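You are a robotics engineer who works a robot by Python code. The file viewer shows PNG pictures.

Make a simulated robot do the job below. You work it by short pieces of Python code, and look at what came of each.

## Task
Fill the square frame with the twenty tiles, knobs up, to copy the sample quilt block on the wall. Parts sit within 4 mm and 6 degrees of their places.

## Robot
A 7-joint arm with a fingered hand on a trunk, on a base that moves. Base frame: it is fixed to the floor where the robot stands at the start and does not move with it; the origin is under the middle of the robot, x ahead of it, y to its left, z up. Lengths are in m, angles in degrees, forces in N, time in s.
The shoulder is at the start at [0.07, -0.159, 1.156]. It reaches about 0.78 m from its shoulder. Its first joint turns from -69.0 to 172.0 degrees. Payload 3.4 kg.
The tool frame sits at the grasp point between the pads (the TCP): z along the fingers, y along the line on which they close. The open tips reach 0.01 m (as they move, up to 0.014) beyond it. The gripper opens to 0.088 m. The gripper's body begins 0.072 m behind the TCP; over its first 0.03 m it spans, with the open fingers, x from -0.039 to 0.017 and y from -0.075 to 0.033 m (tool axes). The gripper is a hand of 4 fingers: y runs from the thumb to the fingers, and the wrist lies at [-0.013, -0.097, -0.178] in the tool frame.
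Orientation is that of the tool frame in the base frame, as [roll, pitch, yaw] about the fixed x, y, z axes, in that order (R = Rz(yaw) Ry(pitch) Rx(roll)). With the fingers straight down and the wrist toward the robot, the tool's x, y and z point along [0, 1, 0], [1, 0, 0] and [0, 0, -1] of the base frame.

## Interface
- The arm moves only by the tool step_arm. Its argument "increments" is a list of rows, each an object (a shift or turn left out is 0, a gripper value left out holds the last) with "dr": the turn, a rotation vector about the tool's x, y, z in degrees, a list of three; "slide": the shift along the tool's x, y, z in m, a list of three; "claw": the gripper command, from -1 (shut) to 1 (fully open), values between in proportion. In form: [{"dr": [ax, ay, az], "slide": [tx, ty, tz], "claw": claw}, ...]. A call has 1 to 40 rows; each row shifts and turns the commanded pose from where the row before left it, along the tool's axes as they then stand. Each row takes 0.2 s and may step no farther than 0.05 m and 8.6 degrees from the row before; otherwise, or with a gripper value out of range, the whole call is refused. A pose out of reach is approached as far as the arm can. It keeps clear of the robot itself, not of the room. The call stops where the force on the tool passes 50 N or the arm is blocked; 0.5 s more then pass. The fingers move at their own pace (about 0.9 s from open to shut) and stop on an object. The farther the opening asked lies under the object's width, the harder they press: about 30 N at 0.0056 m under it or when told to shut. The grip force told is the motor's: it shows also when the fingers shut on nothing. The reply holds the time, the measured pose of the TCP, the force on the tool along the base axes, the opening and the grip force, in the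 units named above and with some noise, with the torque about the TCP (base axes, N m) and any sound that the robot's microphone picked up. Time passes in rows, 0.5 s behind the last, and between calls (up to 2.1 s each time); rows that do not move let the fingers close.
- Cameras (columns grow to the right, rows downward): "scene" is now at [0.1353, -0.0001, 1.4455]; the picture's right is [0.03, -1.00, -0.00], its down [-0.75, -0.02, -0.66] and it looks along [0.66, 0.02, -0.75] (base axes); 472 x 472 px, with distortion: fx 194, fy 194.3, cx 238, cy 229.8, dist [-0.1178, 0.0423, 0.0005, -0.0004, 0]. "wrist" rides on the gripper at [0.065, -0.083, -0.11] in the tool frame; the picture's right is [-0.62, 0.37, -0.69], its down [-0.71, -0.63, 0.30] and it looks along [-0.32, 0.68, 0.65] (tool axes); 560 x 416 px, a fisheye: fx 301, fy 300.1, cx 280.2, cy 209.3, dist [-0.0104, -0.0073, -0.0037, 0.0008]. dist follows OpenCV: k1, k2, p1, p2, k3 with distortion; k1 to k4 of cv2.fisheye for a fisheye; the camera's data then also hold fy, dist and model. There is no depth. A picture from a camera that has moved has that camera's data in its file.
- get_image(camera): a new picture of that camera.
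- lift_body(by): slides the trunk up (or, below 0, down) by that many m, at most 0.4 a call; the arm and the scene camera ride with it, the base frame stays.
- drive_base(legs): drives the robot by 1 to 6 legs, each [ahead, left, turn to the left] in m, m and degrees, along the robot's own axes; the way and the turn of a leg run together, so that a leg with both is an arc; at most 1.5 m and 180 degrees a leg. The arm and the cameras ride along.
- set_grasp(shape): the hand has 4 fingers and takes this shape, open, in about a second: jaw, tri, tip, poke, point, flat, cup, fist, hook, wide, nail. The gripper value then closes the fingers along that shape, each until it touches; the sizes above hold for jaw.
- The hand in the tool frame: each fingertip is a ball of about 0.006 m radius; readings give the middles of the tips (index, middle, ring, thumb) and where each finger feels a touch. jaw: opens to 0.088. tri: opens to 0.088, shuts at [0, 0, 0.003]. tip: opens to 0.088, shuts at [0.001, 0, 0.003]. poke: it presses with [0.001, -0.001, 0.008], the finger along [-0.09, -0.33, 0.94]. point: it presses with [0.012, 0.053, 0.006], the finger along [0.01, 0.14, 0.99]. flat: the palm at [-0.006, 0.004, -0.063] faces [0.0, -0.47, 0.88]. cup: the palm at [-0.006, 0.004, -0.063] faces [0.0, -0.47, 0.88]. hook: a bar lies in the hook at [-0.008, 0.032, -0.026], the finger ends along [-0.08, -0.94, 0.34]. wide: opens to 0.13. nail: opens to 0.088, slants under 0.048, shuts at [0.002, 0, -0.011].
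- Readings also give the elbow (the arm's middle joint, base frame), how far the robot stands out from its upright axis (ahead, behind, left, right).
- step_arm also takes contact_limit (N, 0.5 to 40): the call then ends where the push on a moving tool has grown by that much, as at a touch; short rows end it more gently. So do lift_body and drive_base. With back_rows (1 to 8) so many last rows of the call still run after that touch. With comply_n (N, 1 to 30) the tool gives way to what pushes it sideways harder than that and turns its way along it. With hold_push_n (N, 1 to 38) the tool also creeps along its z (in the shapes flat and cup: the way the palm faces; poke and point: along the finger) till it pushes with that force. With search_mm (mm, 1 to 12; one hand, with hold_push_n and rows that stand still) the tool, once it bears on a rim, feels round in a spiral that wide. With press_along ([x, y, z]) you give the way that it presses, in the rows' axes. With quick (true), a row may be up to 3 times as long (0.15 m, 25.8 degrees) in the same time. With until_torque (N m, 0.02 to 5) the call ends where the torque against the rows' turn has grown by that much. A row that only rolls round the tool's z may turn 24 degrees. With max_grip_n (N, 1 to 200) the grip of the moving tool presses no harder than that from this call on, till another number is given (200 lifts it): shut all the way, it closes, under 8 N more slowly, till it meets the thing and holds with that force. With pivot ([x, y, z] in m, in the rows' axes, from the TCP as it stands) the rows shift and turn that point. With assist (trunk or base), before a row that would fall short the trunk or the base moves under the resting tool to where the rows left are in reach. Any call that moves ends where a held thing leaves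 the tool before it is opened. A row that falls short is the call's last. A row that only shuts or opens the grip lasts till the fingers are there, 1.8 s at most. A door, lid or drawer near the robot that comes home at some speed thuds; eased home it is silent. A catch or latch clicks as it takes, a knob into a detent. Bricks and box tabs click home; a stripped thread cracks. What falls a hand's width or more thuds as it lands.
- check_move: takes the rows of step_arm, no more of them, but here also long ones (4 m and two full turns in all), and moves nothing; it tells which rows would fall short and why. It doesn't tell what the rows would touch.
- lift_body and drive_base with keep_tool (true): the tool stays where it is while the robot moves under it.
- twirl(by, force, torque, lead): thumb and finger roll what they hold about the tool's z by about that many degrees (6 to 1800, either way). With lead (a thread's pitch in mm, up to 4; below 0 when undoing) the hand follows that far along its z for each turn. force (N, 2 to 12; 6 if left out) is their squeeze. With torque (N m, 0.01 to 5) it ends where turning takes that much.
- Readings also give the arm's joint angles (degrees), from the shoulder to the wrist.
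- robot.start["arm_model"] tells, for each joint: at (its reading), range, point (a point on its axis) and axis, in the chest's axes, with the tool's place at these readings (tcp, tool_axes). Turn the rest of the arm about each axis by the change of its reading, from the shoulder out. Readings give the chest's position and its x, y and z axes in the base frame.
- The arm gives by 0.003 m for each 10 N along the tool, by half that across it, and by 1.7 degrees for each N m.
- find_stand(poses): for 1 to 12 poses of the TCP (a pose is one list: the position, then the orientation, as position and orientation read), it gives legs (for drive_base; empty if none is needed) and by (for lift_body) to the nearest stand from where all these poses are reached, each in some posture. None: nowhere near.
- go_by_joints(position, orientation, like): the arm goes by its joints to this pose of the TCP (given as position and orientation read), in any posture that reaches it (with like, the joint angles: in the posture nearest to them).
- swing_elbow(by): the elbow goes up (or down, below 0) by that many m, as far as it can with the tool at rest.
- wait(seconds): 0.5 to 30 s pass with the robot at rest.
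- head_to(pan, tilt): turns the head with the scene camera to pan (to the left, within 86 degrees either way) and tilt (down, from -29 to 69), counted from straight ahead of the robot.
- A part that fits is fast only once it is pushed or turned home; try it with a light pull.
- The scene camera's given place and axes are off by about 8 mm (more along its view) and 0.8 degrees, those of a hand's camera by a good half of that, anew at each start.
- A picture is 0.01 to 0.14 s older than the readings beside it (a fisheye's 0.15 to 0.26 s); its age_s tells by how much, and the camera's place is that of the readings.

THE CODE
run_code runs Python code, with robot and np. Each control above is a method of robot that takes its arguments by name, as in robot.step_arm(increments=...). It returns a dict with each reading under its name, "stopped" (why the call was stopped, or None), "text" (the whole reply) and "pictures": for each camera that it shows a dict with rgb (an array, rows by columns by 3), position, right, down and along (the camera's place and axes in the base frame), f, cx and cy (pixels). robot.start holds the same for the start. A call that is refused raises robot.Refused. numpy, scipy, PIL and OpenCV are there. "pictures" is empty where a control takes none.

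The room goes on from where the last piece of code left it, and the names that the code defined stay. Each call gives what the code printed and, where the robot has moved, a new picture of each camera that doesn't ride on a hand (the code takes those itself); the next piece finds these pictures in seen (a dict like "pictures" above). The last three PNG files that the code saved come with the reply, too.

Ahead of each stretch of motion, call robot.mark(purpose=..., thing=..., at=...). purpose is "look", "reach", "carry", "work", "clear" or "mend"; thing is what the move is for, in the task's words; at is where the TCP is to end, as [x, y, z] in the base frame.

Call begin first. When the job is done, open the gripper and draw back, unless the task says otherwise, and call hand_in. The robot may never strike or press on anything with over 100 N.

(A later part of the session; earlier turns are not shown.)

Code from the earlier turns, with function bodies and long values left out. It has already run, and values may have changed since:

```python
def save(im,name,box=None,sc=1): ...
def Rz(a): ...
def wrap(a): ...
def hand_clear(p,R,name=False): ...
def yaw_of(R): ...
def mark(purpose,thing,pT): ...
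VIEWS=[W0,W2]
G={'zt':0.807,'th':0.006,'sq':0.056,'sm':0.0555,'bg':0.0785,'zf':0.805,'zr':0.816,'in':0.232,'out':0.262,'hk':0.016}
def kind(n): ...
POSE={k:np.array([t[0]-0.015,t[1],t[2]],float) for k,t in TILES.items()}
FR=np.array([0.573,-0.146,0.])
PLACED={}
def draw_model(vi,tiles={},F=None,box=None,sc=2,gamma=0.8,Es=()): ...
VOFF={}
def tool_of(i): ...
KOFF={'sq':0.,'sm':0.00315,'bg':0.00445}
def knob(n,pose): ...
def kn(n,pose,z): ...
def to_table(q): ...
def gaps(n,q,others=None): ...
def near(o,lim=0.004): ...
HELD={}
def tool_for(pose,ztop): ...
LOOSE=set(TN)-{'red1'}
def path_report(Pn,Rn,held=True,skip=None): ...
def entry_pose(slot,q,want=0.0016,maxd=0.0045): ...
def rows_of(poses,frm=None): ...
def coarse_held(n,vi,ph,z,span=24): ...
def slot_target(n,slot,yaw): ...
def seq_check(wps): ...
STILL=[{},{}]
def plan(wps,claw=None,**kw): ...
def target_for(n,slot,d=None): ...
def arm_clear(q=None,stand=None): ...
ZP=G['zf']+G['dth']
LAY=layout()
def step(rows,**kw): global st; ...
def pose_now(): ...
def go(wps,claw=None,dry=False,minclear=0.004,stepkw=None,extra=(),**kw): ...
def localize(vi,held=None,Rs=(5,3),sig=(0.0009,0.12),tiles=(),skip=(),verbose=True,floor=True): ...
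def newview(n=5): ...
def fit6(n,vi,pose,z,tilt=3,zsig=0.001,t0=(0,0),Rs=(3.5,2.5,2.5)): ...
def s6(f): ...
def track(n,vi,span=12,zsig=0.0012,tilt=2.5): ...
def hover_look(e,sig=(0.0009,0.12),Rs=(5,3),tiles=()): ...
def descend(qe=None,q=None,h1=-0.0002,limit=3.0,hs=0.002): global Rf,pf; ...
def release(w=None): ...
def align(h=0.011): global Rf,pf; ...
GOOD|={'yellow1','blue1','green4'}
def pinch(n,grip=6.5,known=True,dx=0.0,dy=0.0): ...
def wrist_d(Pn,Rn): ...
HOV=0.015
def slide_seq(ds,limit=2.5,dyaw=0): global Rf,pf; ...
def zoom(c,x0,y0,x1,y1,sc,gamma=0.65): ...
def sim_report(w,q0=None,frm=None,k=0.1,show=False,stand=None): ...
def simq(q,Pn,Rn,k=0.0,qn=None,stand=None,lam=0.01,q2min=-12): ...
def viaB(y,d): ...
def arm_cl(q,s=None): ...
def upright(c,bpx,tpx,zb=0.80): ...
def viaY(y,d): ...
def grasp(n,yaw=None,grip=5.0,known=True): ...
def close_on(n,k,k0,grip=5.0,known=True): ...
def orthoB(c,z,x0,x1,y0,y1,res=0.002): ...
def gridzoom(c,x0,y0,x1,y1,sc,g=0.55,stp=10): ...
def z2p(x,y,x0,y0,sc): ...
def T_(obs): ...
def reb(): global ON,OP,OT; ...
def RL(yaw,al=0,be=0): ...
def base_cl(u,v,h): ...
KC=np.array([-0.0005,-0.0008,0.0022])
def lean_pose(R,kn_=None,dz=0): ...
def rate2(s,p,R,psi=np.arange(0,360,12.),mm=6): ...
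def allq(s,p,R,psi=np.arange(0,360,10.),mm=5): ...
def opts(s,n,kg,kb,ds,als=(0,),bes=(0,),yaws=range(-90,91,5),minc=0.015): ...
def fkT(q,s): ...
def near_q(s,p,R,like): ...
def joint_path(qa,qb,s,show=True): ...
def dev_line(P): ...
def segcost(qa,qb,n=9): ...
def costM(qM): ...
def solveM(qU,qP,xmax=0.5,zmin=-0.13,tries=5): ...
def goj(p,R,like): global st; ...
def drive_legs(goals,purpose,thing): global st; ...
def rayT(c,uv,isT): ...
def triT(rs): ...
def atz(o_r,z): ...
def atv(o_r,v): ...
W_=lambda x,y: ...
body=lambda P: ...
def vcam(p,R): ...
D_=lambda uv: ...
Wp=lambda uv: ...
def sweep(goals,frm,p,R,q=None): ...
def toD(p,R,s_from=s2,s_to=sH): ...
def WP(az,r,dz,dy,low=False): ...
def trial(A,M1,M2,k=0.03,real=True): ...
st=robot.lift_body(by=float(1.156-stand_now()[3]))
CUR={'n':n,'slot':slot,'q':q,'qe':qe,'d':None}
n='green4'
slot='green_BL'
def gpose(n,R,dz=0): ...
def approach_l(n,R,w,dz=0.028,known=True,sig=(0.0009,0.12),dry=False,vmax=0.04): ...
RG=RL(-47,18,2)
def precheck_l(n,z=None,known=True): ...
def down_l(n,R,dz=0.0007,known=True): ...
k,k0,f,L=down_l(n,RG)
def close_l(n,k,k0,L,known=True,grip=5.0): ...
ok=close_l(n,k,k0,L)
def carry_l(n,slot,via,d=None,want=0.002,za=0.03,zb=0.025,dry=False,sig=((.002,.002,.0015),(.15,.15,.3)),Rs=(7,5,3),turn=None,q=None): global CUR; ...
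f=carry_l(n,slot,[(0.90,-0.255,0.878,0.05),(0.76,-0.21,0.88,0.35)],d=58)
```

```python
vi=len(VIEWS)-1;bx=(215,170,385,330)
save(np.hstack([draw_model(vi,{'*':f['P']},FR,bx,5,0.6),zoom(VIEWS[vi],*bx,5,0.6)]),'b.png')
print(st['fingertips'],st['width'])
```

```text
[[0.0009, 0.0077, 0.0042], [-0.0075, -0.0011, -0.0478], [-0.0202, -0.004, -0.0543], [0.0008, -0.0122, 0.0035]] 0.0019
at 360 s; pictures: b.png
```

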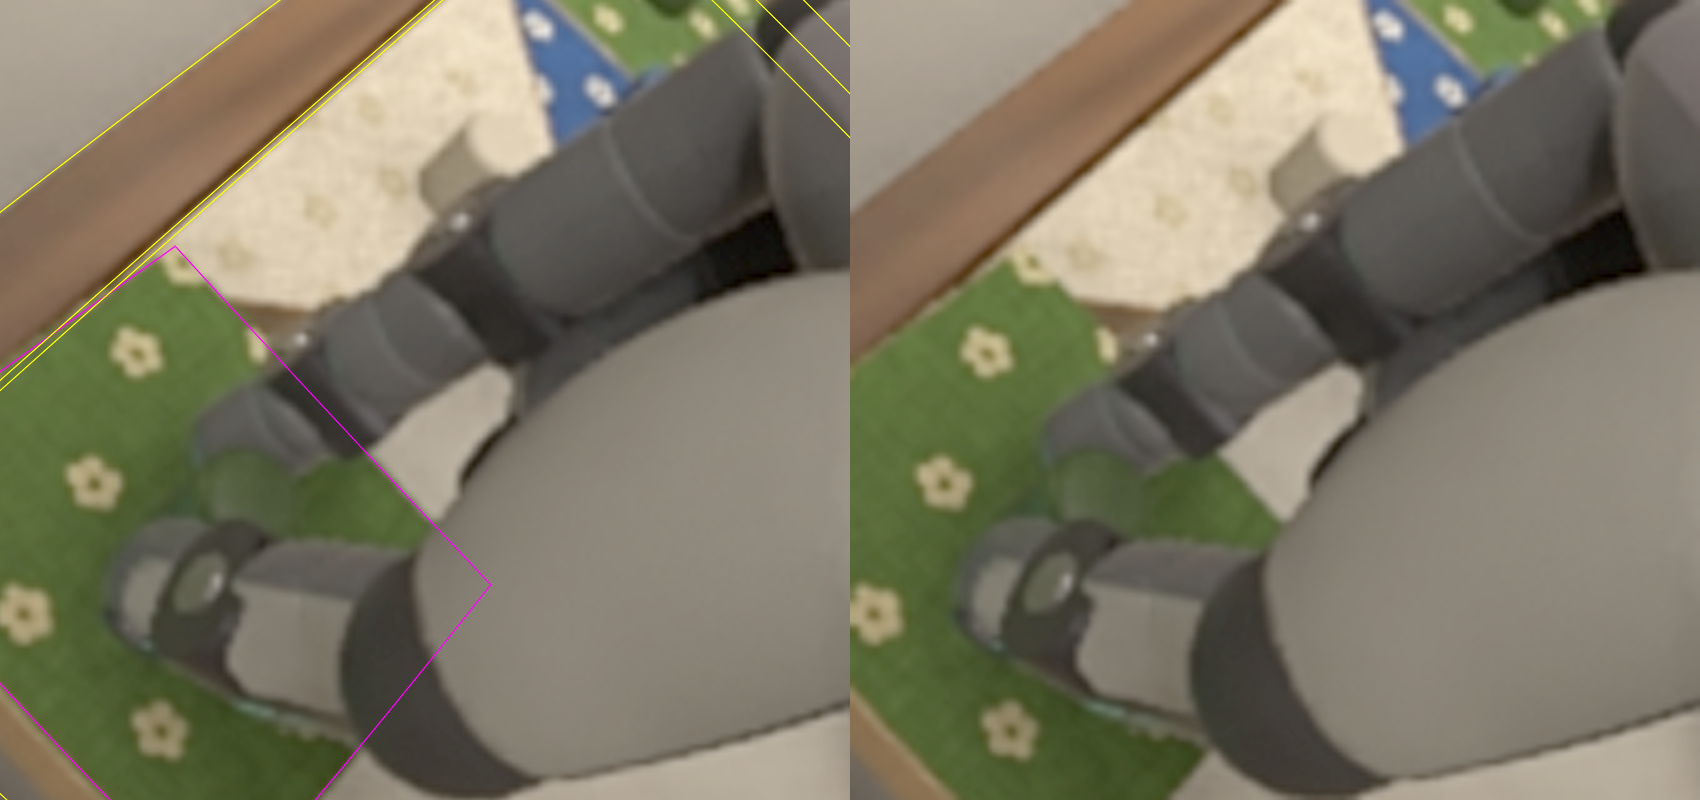

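```python
f=align(0.0115)
```

```text
t 361.4 p [ 0.4927 -0.0601  0.8453] yaw 15.31 z [-0.014  0.298 -0.954] F [-0.6, 0.5, -0.9] w 0.0009 g 5.0 q [136.9, 66.3, -89.3, 124.1, -102.1, 82.4, 1.0]  
    {'mean force': [-0.3, 0.07, 0.07], 'touch': [[0.0005, 0.0034, 0.0043], None, None, [-0.0003, -0.0079, 0.0039]], "joints allow a turn about the tool's z of": [50.0, -190.0]}
view 131 vs prior [ 0.3  1.  -0.6] [-0.01  0.04 -0.06] nF [0, 0, 19] nT 74 mad 0.06
in hand: shift [-0.1 -0.2  1.1] tilt change [-0.2 -0.5] dz 0.1 tilt [-0.4 -0.4] sd [0.2 0.3 0.2] edges 27/27 flowers 5 rms 0.14 height 10.8
refit {'blue_R': ([-0.1, 0.2, -0.1], 6, 6), 'cream_L': ([0.4, 0.0, 0.0], 16, 17), 'red_B': ([-0.1, -0.1, 0.1], 10, 10), 'cream_B': ([0.1, -0.2, 0.1], 27, 27)}
target [-0.0859  0.0853 90.    ] {'wB': 0.6, 'wL': 1.2, 'cream_L': 2.47, 'cream_B': 1.86} entry [ 1.  -0.3  0. ] {'wB': 1.57, 'wL': 1.52, 'cream_L': 1.93, 'cream_B': 1.54}
vs entry [0.45 0.95 1.12] corner heights [10.4 10.9 11.3 10.8] {'wB': 1.48, 'wL': 0.03, 'cream_L': 1.6, 'cream_B': 2.19}
at 361 s; pictures: scene, a.png
```

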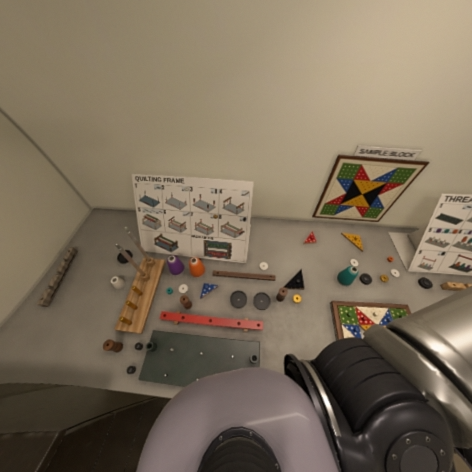

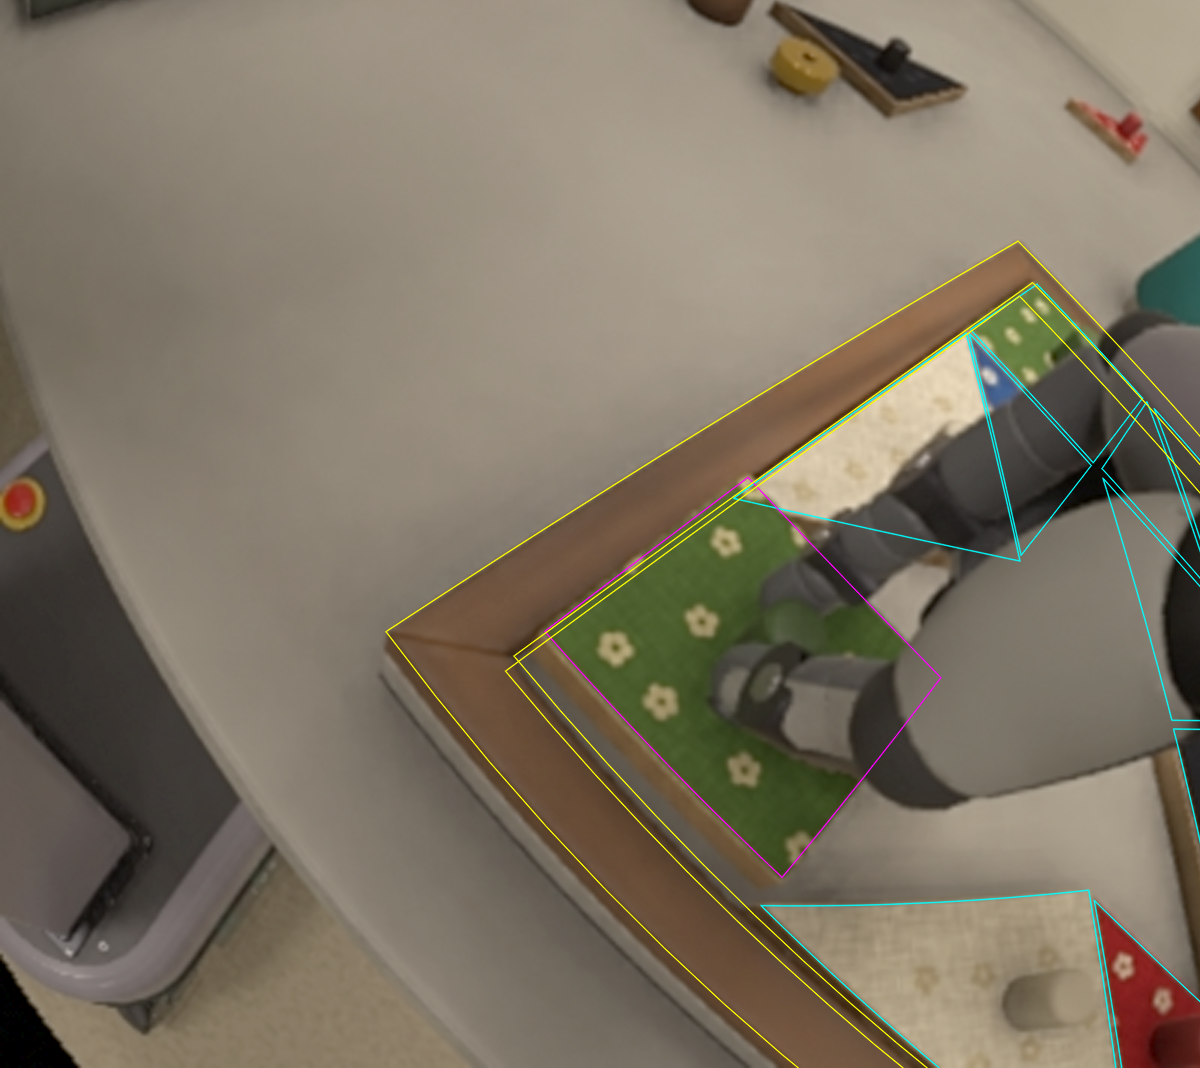

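```python
f=descend(h1=0.0)
```

```text
t 363.4 p [ 0.4913 -0.0616  0.8362] yaw 14.19 z [-0.016  0.305 -0.952] F [0.8, -0.5, 0.2] w 0.0019 g 4.8 q [137.0, 68.2, -88.2, 122.5, -101.3, 81.1, 2.2]  
    {'mean force': [0.21, -0.18, -0.22], 'touch': [[0.0002, 0.0042, 0.0042], None, None, [0.0008, -0.0078, 0.0032]], "joints allow a turn about the tool's z of": [60.0, -200.0]}
view 132 vs prior [ 0.5 -0.1 -0.2] [ 0.05  0.01 -0.03] nF [0, 0, 20] nT 66 mad 0.05
in hand: shift [ 0.1 -0.2  2.6] tilt change [0.2 0.1] dz 0.3 tilt [0.2 0.2] sd [0.2 0.3 0.2] edges 25/25 flowers 5 rms 0.10 height 0.4
tool err [ 0.4 -0.3  0. ] corner heights [0.5 0.4 0.2 0.4] ERR [ 0.52 -0.54  2.69] {'wB': -0.16, 'wL': 0.46, 'cream_L': 3.3, 'cream_B': 0.78}
at 363 s; pictures: scene, b.png
```

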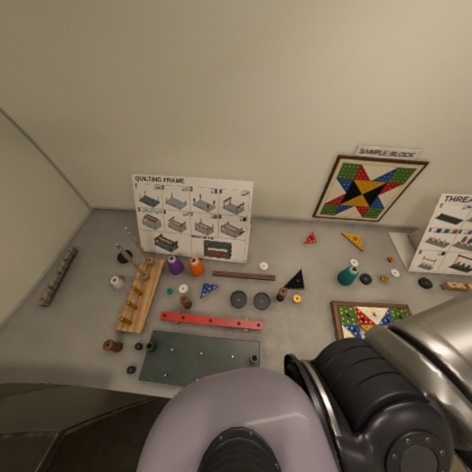

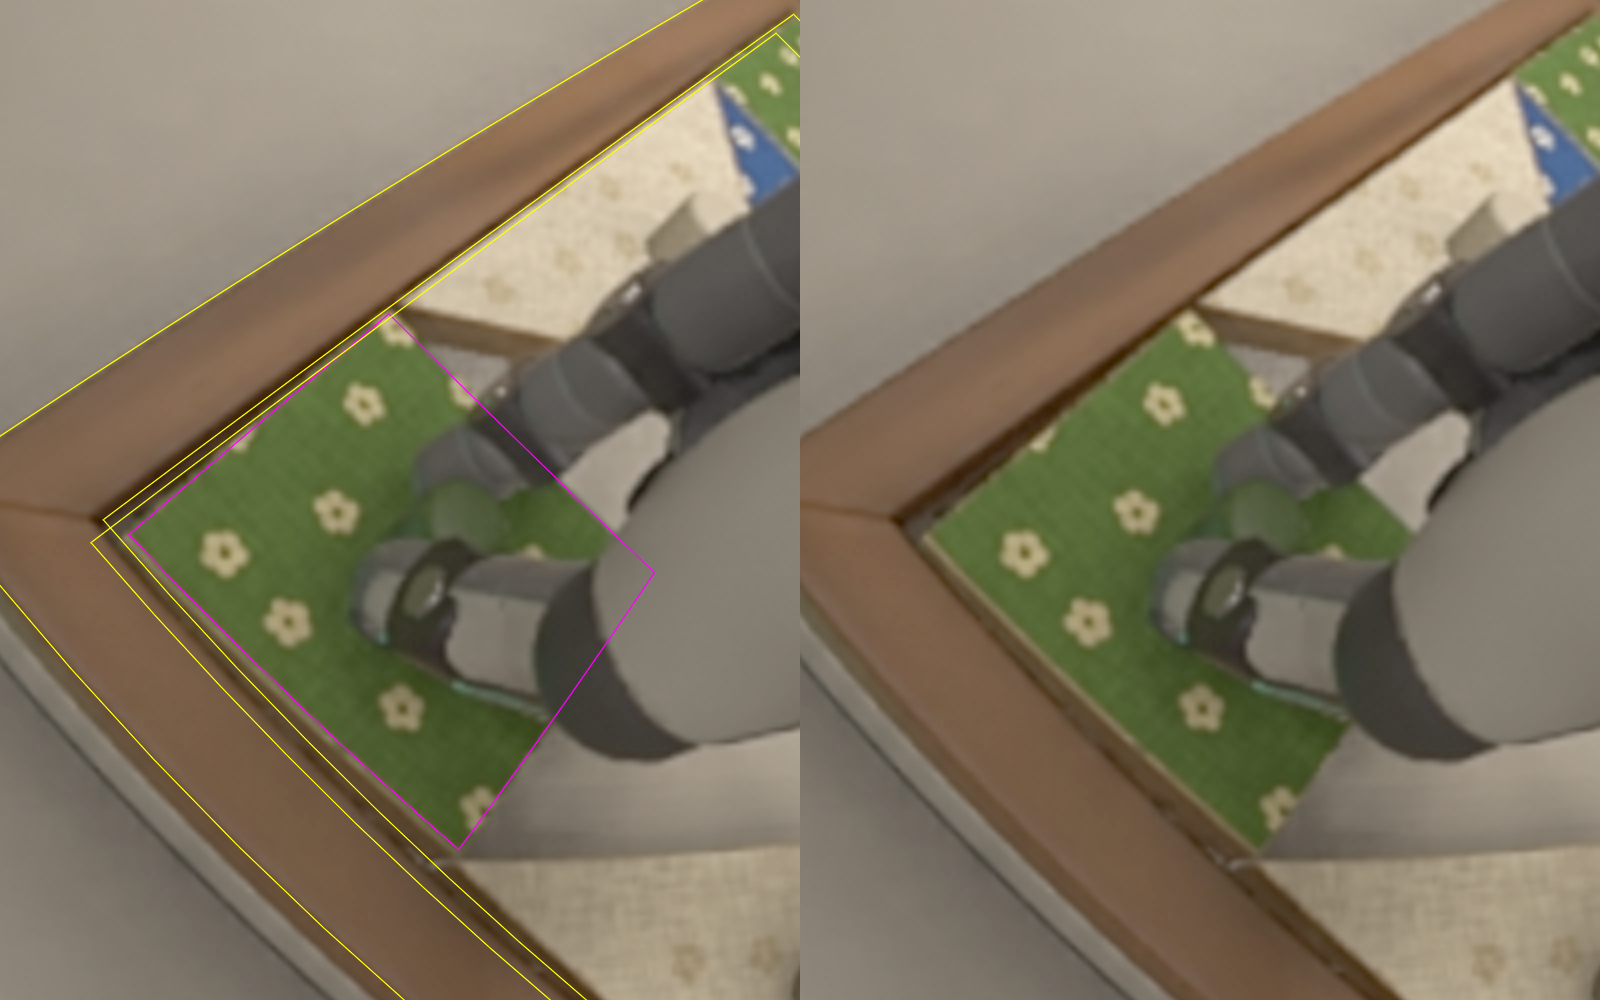

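```python
f=slide_seq([(-0.3,0.4,0),(-0.7,0.9,0),(-0.8,1.0,-0.7)],dyaw=-2.9)
```

```text
t 364.6 p [ 0.4909 -0.06    0.8347] yaw 11.16 z [ 0.001  0.307 -0.952] F [-0.6, -0.8, 1.8] w 0.0019 g 5.4 q [137.1, 69.0, -88.6, 123.1, -99.5, 82.1, 2.7]  
    {'mean force': [0.02, -0.25, 0.71], 'touch': [[0.0011, 0.0041, 0.0044], None, None, [-0.0005, -0.0077, 0.0033]], "joints allow a turn about the tool's z of": [50.0, -200.0]}
view 133 vs prior [ 0.2 -0.3  0.1] [ 0.08 -0.06 -0.05] nF [0, 0, 21] nT 70 mad 0.08
in hand: shift [ 0.1 -0.1  0.5] tilt change [-0.2  0.1] dz 0.1 tilt [0.1 0.1] sd [0.2 0.3 0.2] edges 26/26 flowers 5 rms 0.09 height 0.1
tool err [ 0.2 -0.3  0.3] corner heights [ 0.2  0.1 -0.   0.1] ERR [0.01 0.12 0.26] {'wB': 0.49, 'wL': 0.96, 'cream_L': 2.59, 'cream_B': 1.85}
at 365 s; pictures: scene, b.png
```

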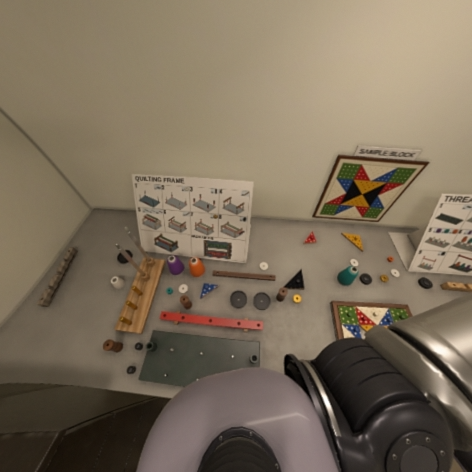

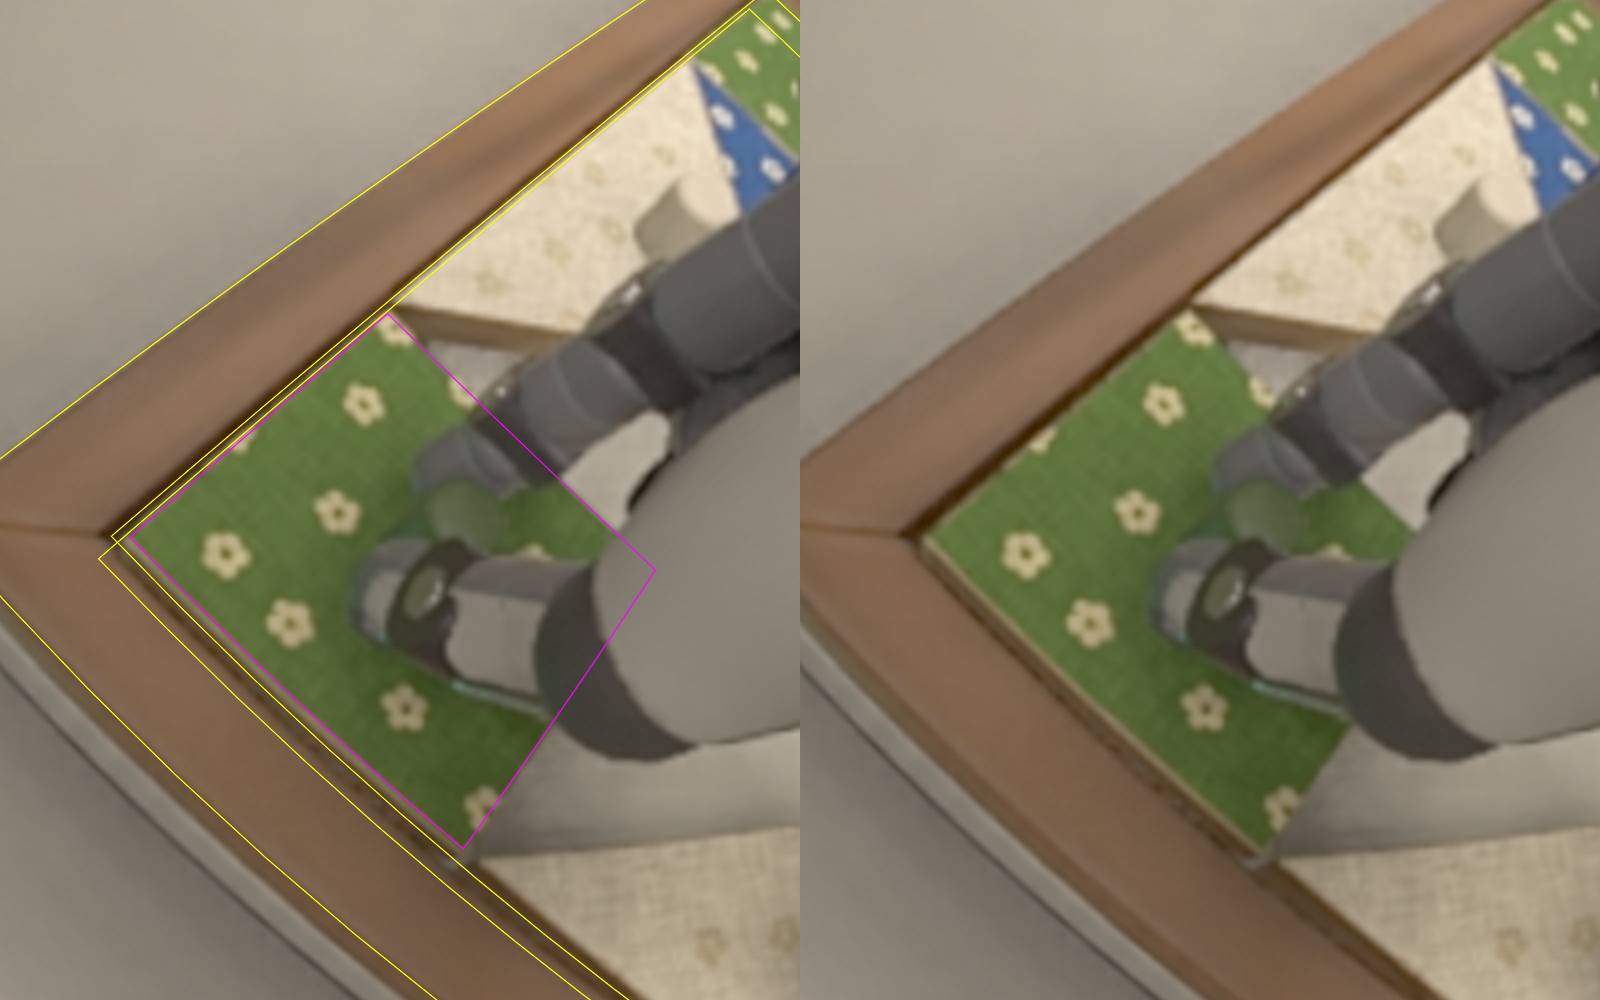

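```python
f=release(w=0.022)
def options_l(n,slot,cands,d=None,via1=None,via2=None):
    p0,R0_=pose_now();q0=np.array(st['joint angles']);d=slot_target(n,slot,0) if d is None else d;T=to_table(LAY[slot]);T[2]=POSE[n][2]+d;kb=np.r_[knob(n,T),ZP+0.010];print(n,slot,'turn',round(d))
    for y,al,be in cands:
        R=RL(y,al,be);g=gpose(n,R);h=gpose(n,R,0.028);e=lean_pose(RL(y+d,al,be),kb);dy=y-yaw_of(R0_)
        v1=[((p0+g[0])/2*[1,1,0]+[0,0,0.9]).tolist()+[0.5]] if via1 is None else via1;v2=[((e[0]+g[0])/2*[1,1,0]+[0,0,0.9]).tolist()+[0.5]] if via2 is None else via2
        w=[(p0+[0,0,0.04],R0_)]+[(np.array(v[:3]),Rz(-(1-v[3])*dy)@R) for v in v1]+[(h[0]+[0,0,0.02],R),g];rows,Pn,Rn=plan(w,wmax=8.3);Q=simq(q0,Pn,Rn,0.03)
        w2=[(h[0]+[0,0,0.01],R)]+[(np.array(v[:3]),Rz(v[3]*d)@R) for v in v2]+[(e[0]+[0,0,0.04],e[1]),e];rows2,Pn2,Rn2=plan(w2,frm=g,wmax=8.3);Q2=simq(Q[-1],Pn2,Rn2,0.03);QA=np.vstack([Q,Q2]);er=seq_check(w+w2)
        print(y,al,be,Q[-1].round(),Q2[-1].round(),'hand %.3f %s'%hand_clear(*g,True)[:2],'path %.3f'%min(hand_clear(p,R_) for p,R_ in zip(np.vstack([Pn,Pn2]),np.vstack([Rn,Rn2]))),'arm %.3f'%min(arm_cl(q_) for q_ in QA),'wrist %.3f %.3f'%(wrist_d(Pn,Rn).max(),min(wrist_d(Pn,Rn).min(),wrist_d(Pn2,Rn2).min())),'rows',len(rows),len(rows2),er and er[:70])
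print([(y,float(hand_clear(*gpose('blue4',RL(y)),True)[0]),str(hand_clear(*gpose('blue4',RL(y)),True)[1]),hand_clear(*gpose('blue4',RL(y)),True)[2]) for y in range(-60,141,20)])
options_l('blue4','blue_B',[(0,0,0),(20,0,0),(40,0,0),(60,0,0),(80,0,0),(100,0,0),(0,15,2),(20,15,2),(40,15,2),(60,15,2),(80,15,2)],via1=[(0.70,0.0,0.93,0.3),(0.76,0.2,0.93,0.7)],via2=[(0.76,0.2,0.93,0.3),(0.68,0.0,0.92,0.7)])
```

```text
t 367.3 p [ 0.4899 -0.0598  0.8345] yaw 11.14 z [-0.004  0.308 -0.951] F [-1.7, -0.8, 3.6] w 0.0254 g 0.1 q [137.0, 68.9, -88.7, 123.2, -99.6, 82.1, 2.8]  
    {'mean force': [0.41, 0.31, 2.18], 'touch': [None, None, None, [-0.004, -0.0247, 0.0102]], "joints allow a turn about the tool's z of": [50.0, -200.0]}
view 134 vs prior [-0.4 -0.3  0.3] [ 0.02 -0.01 -0.04] nF [0, 0, 21] nT 67 mad 0.06
released ERR [-0.28  0.06 -0.14] 19 / 19 flat? dz -0.2 tilt [0.4 0. ] sd [0.8 0.4 0.5] edges 19/19 flowers 3 rms 0.04 {'wB': 0.25, 'wL': 1.08, 'cream_L': 2.68, 'cream_B': 1.98} refit {'cream_L': ([0.3, -0.0, -0.0], 19, 21), 'red_B': ([0.0, 0.1, -0.0], 11, 11), 'cream_B': ([-0.1, 0.2, -0.3], 23, 27)}
[(-60, 0.02, 'spools', 15), (-40, 0.018, 'spools', 13), (-20, 0.018, 'low', 2), (0, 0.019, 'low', 2), (20, 0.011, 'orange', 3), (40, 0.008, 'orange', 3), (60, 0.004, 'orange', 9), (80, 0.004, 'orange', 9), (100, 0.018, 'orange', 9), (120, 0.014, 'spools', 3), (140, 0.013, 'spools', 3)]
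blue4 blue_B turn 2
0 0 0 [114. -12.  39. 117.  60.  61. -26.] [ 158.   64. -104.  130.  -83.   72.   -8.] hand 0.019 low path 0.019 arm 0.097 wrist 0.347 0.161 rows 21 21 row 2, 3, 4, 5, 6, 7, 8, 9 (row 2: joint 4 at its end (1 is at the sho
20 0 0 [118. -11.  33. 122.  42.  51. -28.] [ 161.   63. -105.  124.  -98.   68.  -12.] hand 0.011 orange path 0.011 arm 0.111 wrist 0.327 0.181 rows 21 21 row 2, 3, 4, 5, 6, 7, 8, 9 (row 2: joint 4 at its end (1 is at the sho
40 0 0 [121. -11.  27. 124.  19.  42. -26.] [ 159.   61. -101.  119. -112.   65.  -16.] hand 0.008 orange path 0.008 arm 0.125 wrist 0.320 0.196 rows 21 21 row 2, 3, 4, 5, 6, 7, 8 (row 2: joint 4 at its end (1 is at the should
60 0 0 [123. -11.  21. 122.  -9.  33. -19.] [ 170.   57.  -94.  112.   35.  -54. -172.] hand 0.004 orange path 0.004 arm 0.135 wrist 0.326 0.210 rows 21 21 row 3, 4, 5, 6, 7 (row 3: joint 4 at its end (1 is at the shoulder); s
80 0 0 [123. -10.  17. 118. -44.  28.  -5.] [ 170.   57.  -87.  112.   18.  -50. -172.] hand 0.004 orange path 0.004 arm 0.144 wrist 0.344 0.226 rows 21 21 row 3 (row 3: joint 4 at its end (1 is at the shoulder); short by 0.16
100 0 0 [121.  -9.  15. 111. -83.  27.  14.] [ 136.   53.  -74.  115. -140.   56.  -34.] hand 0.018 orange path 0.018 arm 0.118 wrist 0.370 0.241 rows 21 21 None
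0 15 2 [115. -11.  32. 125.  37.  60.  -0.] [ 158.   68. -105.  119.  -97.   76.   13.] hand 0.020 low path 0.020 arm 0.111 wrist 0.320 0.177 rows 21 21 row 3, 4, 5, 6, 7, 8, 9 (row 3: joint 4 at its end (1 is at the should
20 15 2 [118. -10.  25. 126.  14.  50.   1.] [ 156.   66. -100.  113. -111.   73.    9.] hand 0.020 orange path 0.020 arm 0.117 wrist 0.320 0.207 rows 21 21 row 3, 4, 5, 6, 7, 8 (row 3: joint 4 at its end (1 is at the shoulder)
40 15 2 [120. -10.  18. 124. -13.  42.   6.] [ 154.   64.  -93.  110. -125.   68.    7.] hand 0.011 orange path 0.011 arm 0.122 wrist 0.320 0.228 rows 21 21 row 3 (row 3: joint 4 at its end (1 is at the shoulder); short by 0.10
60 15 2 [120.  -9.  13. 118. -45.  35.  18.] [ 140.   60.  -80.  108. -133.   67.   -0.] hand 0.006 orange path 0.006 arm 0.121 wrist 0.343 0.250 rows 21 21 None
80 15 2 [119.  -9.  11. 110. -80.  34.  35.] [ 128.   55.  -69.  109. -139.   65.   -9.] hand -0.002 orange path -0.002 arm 0.102 wrist 0.376 0.270 rows 21 21 None
at 367 s; pictures: scene, a.png
```

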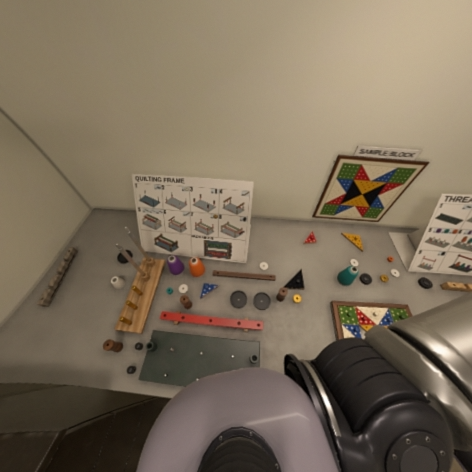

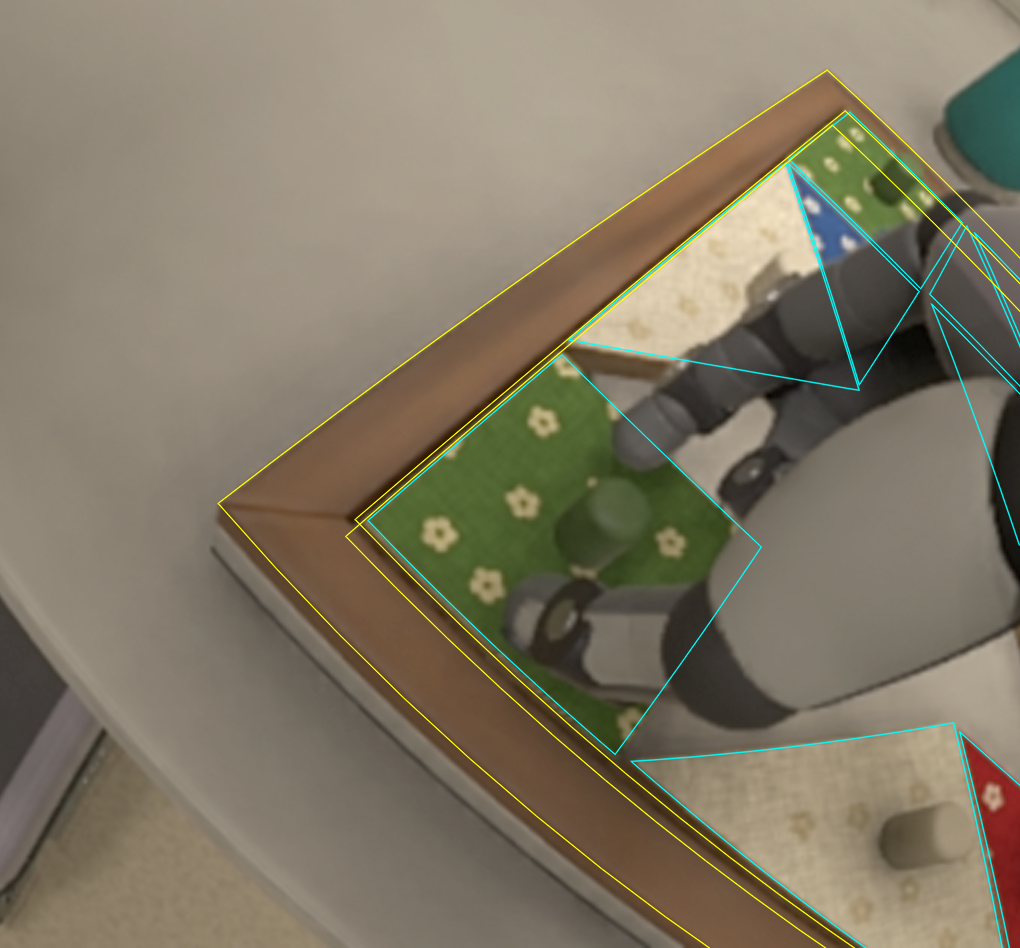

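```python
print([(y,float(hand_clear(*gpose('red2',RL(y)),True)[0]),str(hand_clear(*gpose('red2',RL(y)),True)[1])) for y in range(-60,121,20)])
options_l('red2','red_L',[(40,0,0),(55,0,0),(70,0,0),(20,12,2),(35,12,2),(50,12,2),(20,20,2),(35,20,2)],via1=[(0.66,-0.02,0.89,0.5),(0.80,0.01,0.90,0.9)],via2=[(0.80,0.01,0.90,0.1),(0.66,-0.02,0.89,0.6)])
print({k:(np.round((PLACED[k]-LAY[k])[:2]*1000,1).tolist(),round(float(wrap(PLACED[k][2]-LAY[k][2])),1)) for k in PLACED})
q=target_for('red2','red_L');print(q,near(gaps('red_L',q)))
```

```text
[(-60, 0.039, 'wall'), (-40, 0.028, 'wall'), (-20, 0.021, 'wall'), (0, 0.02, 'wall'), (20, 0.015, 'wall'), (40, 0.023, 'wall'), (60, 0.033, 'wall'), (80, 0.036, 'wall'), (100, 0.002, 'wall'), (120, -0.028, 'wall')]
red2 red_L turn -9
40 0 0 [106.  20. -33.  75. -87.  52.  55.] [125.  56. -74. 130. -89.  78. -18.] hand 0.023 wall path 0.023 arm 0.099 wrist 0.488 0.240 rows 17 16 None
55 0 0 [101.  21. -35.  66. -93.  63.  52.] [122.  54. -71. 126. -97.  77. -22.] hand 0.030 wall path 0.030 arm 0.078 wrist 0.511 0.251 rows 17 16 None
70 0 0 [  96.   23.  -36.   54. -100.   72.   49.] [ 118.   50.  -68.  123. -104.   75.  -27.] hand 0.039 wall path 0.039 arm 0.055 wrist 0.535 0.261 rows 17 16 None
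20 12 2 [107.  23. -31.  77. -82.  50.  70.] [125.  60. -75. 127. -88.  82.   4.] hand 0.014 wall path 0.014 arm 0.084 wrist 0.484 0.259 rows 17 16 None
35 12 2 [101.  24. -33.  66. -90.  61.  70.] [121.  58. -71. 123. -96.  81.  -0.] hand 0.013 wall path 0.013 arm 0.089 wrist 0.511 0.270 rows 17 16 None
50 12 2 [ 94.  26. -34.  52. -97.  72.  70.] [ 117.   54.  -68.  119. -104.   80.   -5.] hand 0.021 wall path 0.021 arm 0.061 wrist 0.539 0.277 rows 17 16 None
20 20 2 [102.  26. -31.  69. -86.  58.  79.] [121.  61. -72. 121. -94.  84.  13.] hand 0.011 wall path 0.011 arm 0.083 wrist 0.503 0.279 rows 17 16 None
35 20 2 [ 95.  28. -32.  55. -93.  69.  81.] [ 117.   58.  -68.  117. -102.   83.   10.] hand 0.009 wall path 0.009 arm 0.075 wrist 0.534 0.286 rows 17 16 None
{'red_R': ([0.0, -0.6], -0.0), 'green_TR': ([0.2, -0.8], -0.2), 'green_BR': ([-0.8, -0.3], -0.2), 'cream_R': ([0.8, -0.0], -0.0), 'blue_R': ([-0.5, -0.1], -1.0), 'blue_T': ([-0.4, -1.0], -0.1), 'green_TL': ([-0.1, -0.1], -0.8), 'cream_L': ([0.5, 0.1], -0.3), 'blue_L': ([-0.4, -0.1], -0.6), 'black_R': ([0.5, -0.5], 0.4), 'cream_T': ([0.4, -2.4], -0.0), 'red_T': ([0.7, -0.4], 0.6), 'red_B': ([-0.2, -0.9], 0.1), 'yellow_T': ([0.5, -0.8], 0.7), 'cream_B': ([-0.0, 0.1], -1.0), 'green_BL': ([-0.3, 0.1], 89.9)}
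[  -0.0387    0.0764 -135.    ] {'wL': 1.2, 'cream_L': 1.66, 'blue_L': 2.74, 'green_BL': 1.01}
at 367 s; pictures: scene
```

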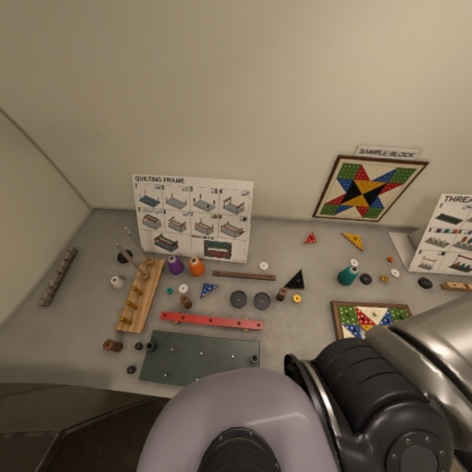

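```python
n='red2';slot='red_L';p0,R0_=pose_now();RR=RL(60);h=gpose(n,RR,0.028)
f=approach_l(n,RR,[(p0+[0,0,0.036],R0_),(np.array([0.66,-0.035,0.88]),RL(42,5)),(np.array([0.78,0.015,0.888]),RL(57)),(h[0]+[-0.03,0,0.014],RR)])
```

```text
([12, 11, 20, 28, 30, 32, 39, 40, 54, 60, 69, 72, 75, 93, 108, 85, 73], np.float64(10.7)) (array([104.6379,  20.7955, -36.9268,  65.9392, -98.2205,  66.449 ,  52.0996]), 'rows 16 minq2 17 armclear 0.071 elbowz 1.20 hand 0.033 wrist 0.285')
t 371.7 p [0.9638 0.0122 0.8463] yaw 60.10 z [ 0.001 -0.002 -1.   ] F [-0.2, 0.2, 0.1] w 0.021 g 0.0 q [107.8, 23.4, -32.4, 67.1, -104.2, 62.5, 52.4]  
    {'mean force': [0.14, -0.02, -0.12], "joints allow a turn about the tool's z of": [200.0, -40.0]}
('elbow', array([0.747, 0.065, 1.212]), 'fore 0.071 wall', 'upper 0.253')
view 135 vs prior [ 0.8  0.1 -0.1] [ 0.   -0.04 -0.03] nF [0, 0, 0] nT 11 mad 0.04
seen red2 [   0.9663    0.0123 -126.2221] moved [ 0.7 -0.6  0. ] score 0.68 18 / 18 3 size ratio 0.999
flowers (2, 2)
at 372 s; pictures: scene, a.png
```

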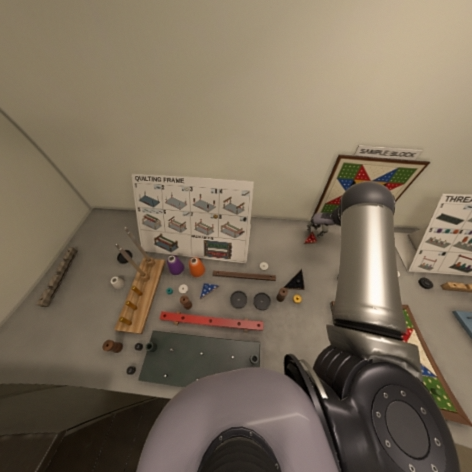

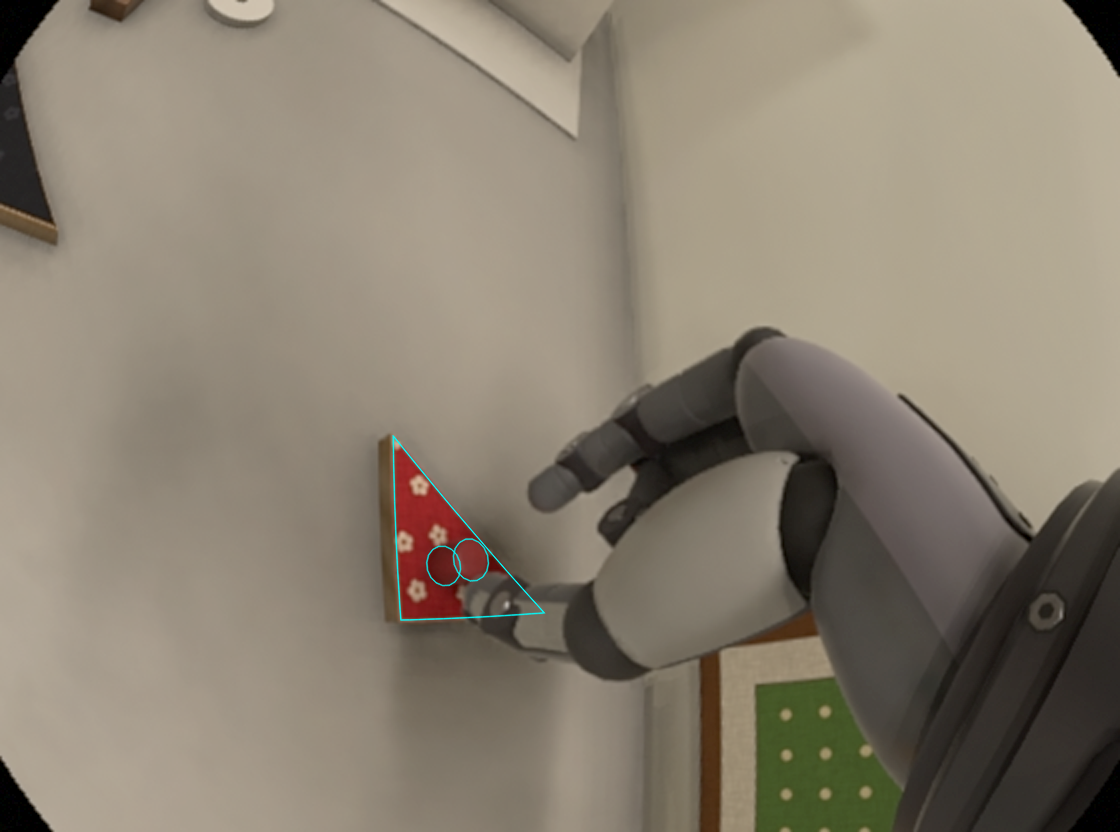

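```python
ok=grasp(n,60);print(ok)
```

```text
t 373.3 p [0.9655 0.0094 0.8214] yaw 60.10 z [ 0.001 -0.002 -1.   ] F [0.7, -0.7, 0.5] w 0.021 g 0.1 q [102.8, 24.8, -30.4, 63.2, -102.8, 61.9, 51.8]  
    {'mean force': [0.18, -0.33, -0.12], "joints allow a turn about the tool's z of": [190.0, -30.0]}
view 136 vs prior [0. 0. 0.] [ 0. -0.  0.] nF [0, 0, 0] nT 10 mad 0.01
pre-pinch knob in tool [ 0.7 -0.8  2.9] by the earlier fit [-0.3 -0.6  2.6] dz -0.3 tilt [-0.  0.] sd [0.5 0.  0. ] edges 18/19 flowers 1 rms 0.12
t 373.9 p [0.9641 0.0109 0.8205] yaw 60.10 z [ 0.001 -0.002 -1.   ] F [0.0, 0.7, 1.1] w 0.021 g 0.1 q [102.8, 24.7, -30.3, 63.5, -102.7, 61.7, 51.5]  
    {'mean force': [-0.15, 0.46, -0.06], "joints allow a turn about the tool's z of": [190.0, -30.0]}
view 137 vs prior [-0.1 -0.7 -0.5] [-0.04 -0.    0.02] nF [0, 0, 0] nT 10 mad 0.02
pre-pinch knob in tool [-0.8  0.2  2.2] by the earlier fit [-1.   0.1  2. ] dz -0.2 tilt [-0.  0.] sd [0.5 0.  0. ] edges 15/16 flowers 1 rms 0.07
t 375.4 p [0.9639 0.0112 0.8208] yaw 60.10 z [ 0.001 -0.002 -1.   ] F [0.4, 0.1, -0.6] w 0.0039 g 4.8 q [102.9, 24.7, -30.3, 63.7, -102.7, 61.7, 51.5]  
    {'mean force': [0.17, -0.12, 0.13], 'touch': [[0.0014, 0.0033, 0.0044], None, None, [-0.0001, -0.0075, 0.0027]], "joints allow a turn about the tool's z of": [190.0, -30.0]}
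view 138 vs prior [-0.2  0.1  0.1] [0.01 0.01 0.  ] nF [0, 0, 0] nT 10 mad 0.02
tile moved [-0.9  0.1  8.7] knob in tool [-0.9 -0.5  2.4] dz -0.7 tilt [-1.6  1.6] sd [0.6 0.9 0.8] edges 14/14 flowers 1 rms 0.09 tips [[1.5, 8.3, 4.3], [-0.1, -12.1, 2.9]]
True
at 375 s; pictures: scene, b.png
```

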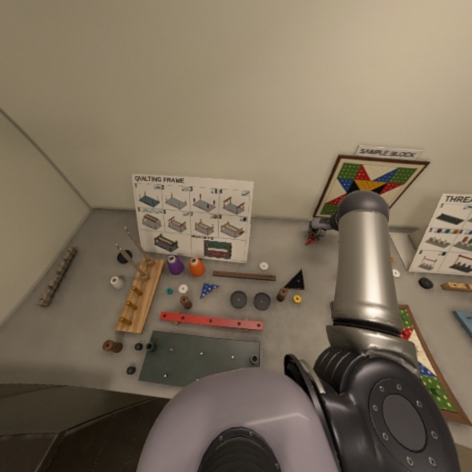

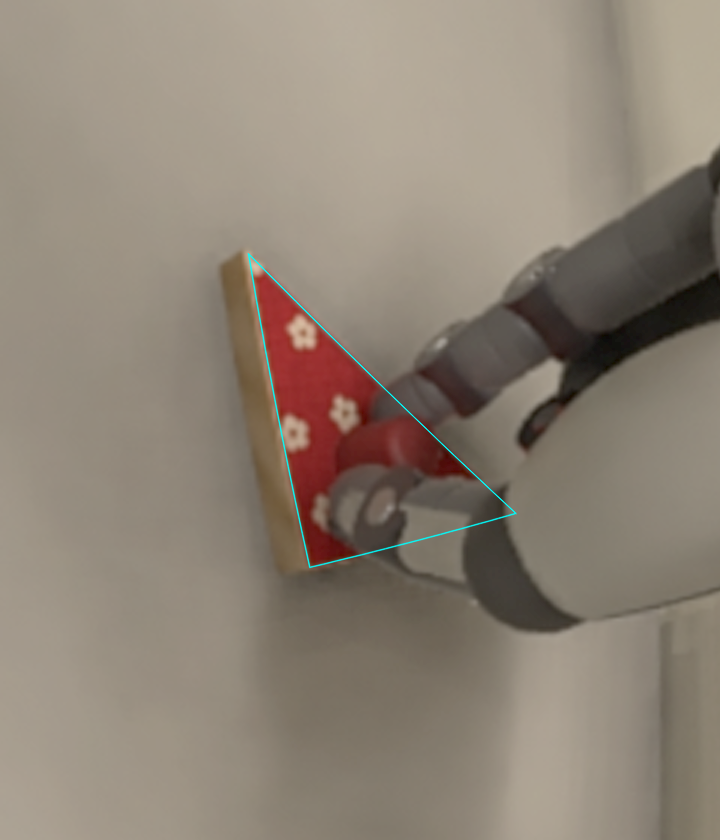

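```python
vi=newview();VOFF[vi]=VOFF[vi-1].copy();f=track(n,vi,zsig=0.0005,tilt=1.0);pt,Rt=tool_of(vi);print('knob in tool',(Rt.T@(f['o']+f['M']@[KOFF['sm'],0,0.01]-pt)*1000).round(1))
r=robot.get_image(camera='wrist');print({k:r.get(k) for k in('t','width','gripper_force','touch','fingertips')})
bx=(190,200,330,340);save(np.hstack([zoom(VIEWS[vi-1],*bx,5,0.6),draw_model(vi,{'a':f['P']},None,bx,5,0.6)]),'b.png')
```

```text
in hand: shift [-0. -0. -0.] tilt change [-0.1  0.3] dz 0.0 tilt [-1.7  1.9] sd [0.4 0.7 0.7] edges 14/14 flowers 1 rms 0.05 height -14.3
knob in tool [-0.9 -0.5  2.4]
{'t': None, 'width': None, 'gripper_force': None, 'touch': None, 'fingertips': None}
at 375 s; pictures: b.png
```

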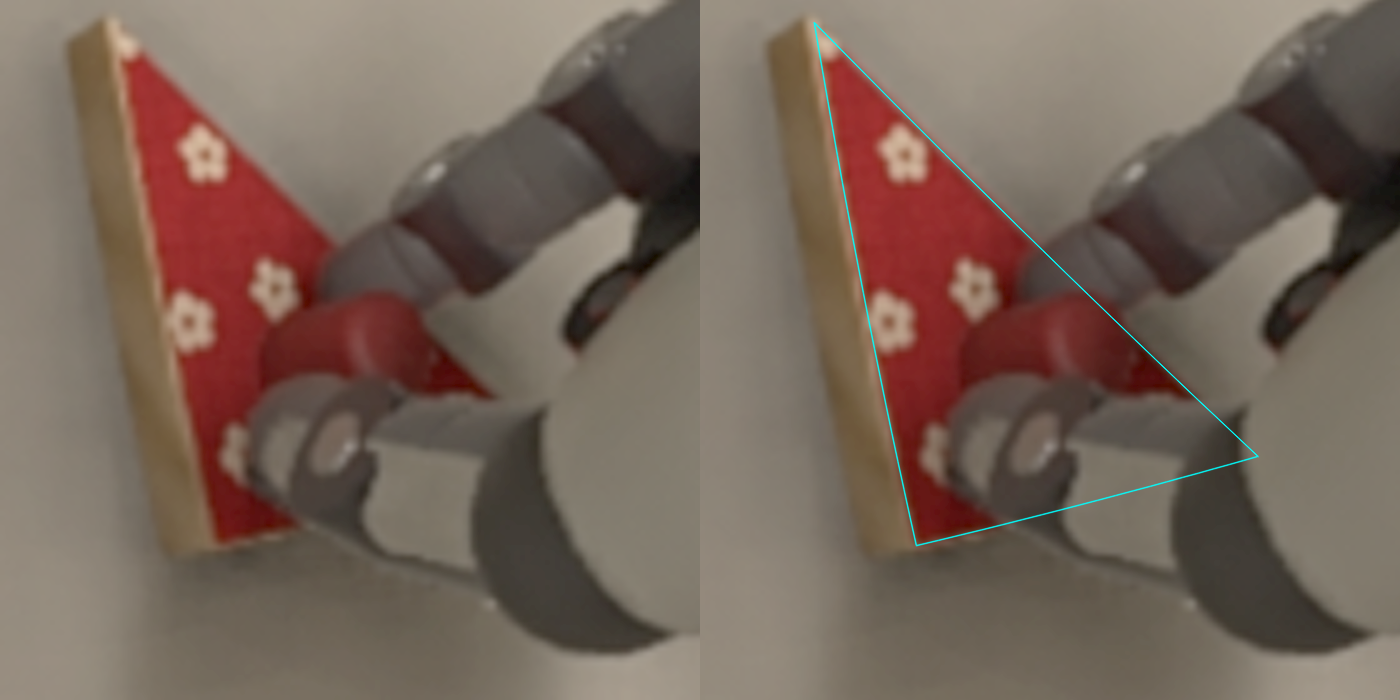

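```python
mark('carry','red tile',tool_for(to_table(LAY[slot]),ZP)[0]);p0,R0_=pose_now()
step(rows_of([(p0+[0,0,0.004],R0_),(p0+[0,0,0.011],R0_)])+STILL)
vi=newview();f=track(n,vi);pt,Rt=tool_of(vi);print('knob in tool',(Rt.T@(f['o']+f['M']@[KOFF['sm'],0,0.01]-pt)*1000).round(1),st['fingertips'])
save(draw_model(vi,{'a':f['P']},None,bx,5,0.6),'b.png')
```

```text
t 376.3 p [0.9637 0.0102 0.831 ] yaw 60.10 z [ 0.001 -0.002 -1.   ] F [-0.6, -0.1, 0.4] w 0.0037 g 4.8 q [104.9, 24.1, -31.3, 65.2, -103.1, 62.1, 51.6]  
    {'mean force': [-0.3, 0.25, 0.24], 'touch': [[0.0011, 0.0042, 0.0046], None, None, [-0.0002, -0.0078, 0.0028]], "joints allow a turn about the tool's z of": [200.0, -40.0]}
in hand: shift [-0.4 -0.3 -1.3] tilt change [0.5 0.3] dz 0.2 tilt [-1.2  2.2] sd [0.8 1.5 1.1] edges 14/14 flowers 1 rms 0.03 height -3.1
knob in tool [-0.7 -1.   2.2] [[0.0015, 0.0083, 0.0043], [-0.0073, -0.0019, -0.0473], [-0.0218, -0.0055, -0.0533], [-0.0001, -0.0121, 0.0029]]
at 376 s; pictures: scene, b.png
```

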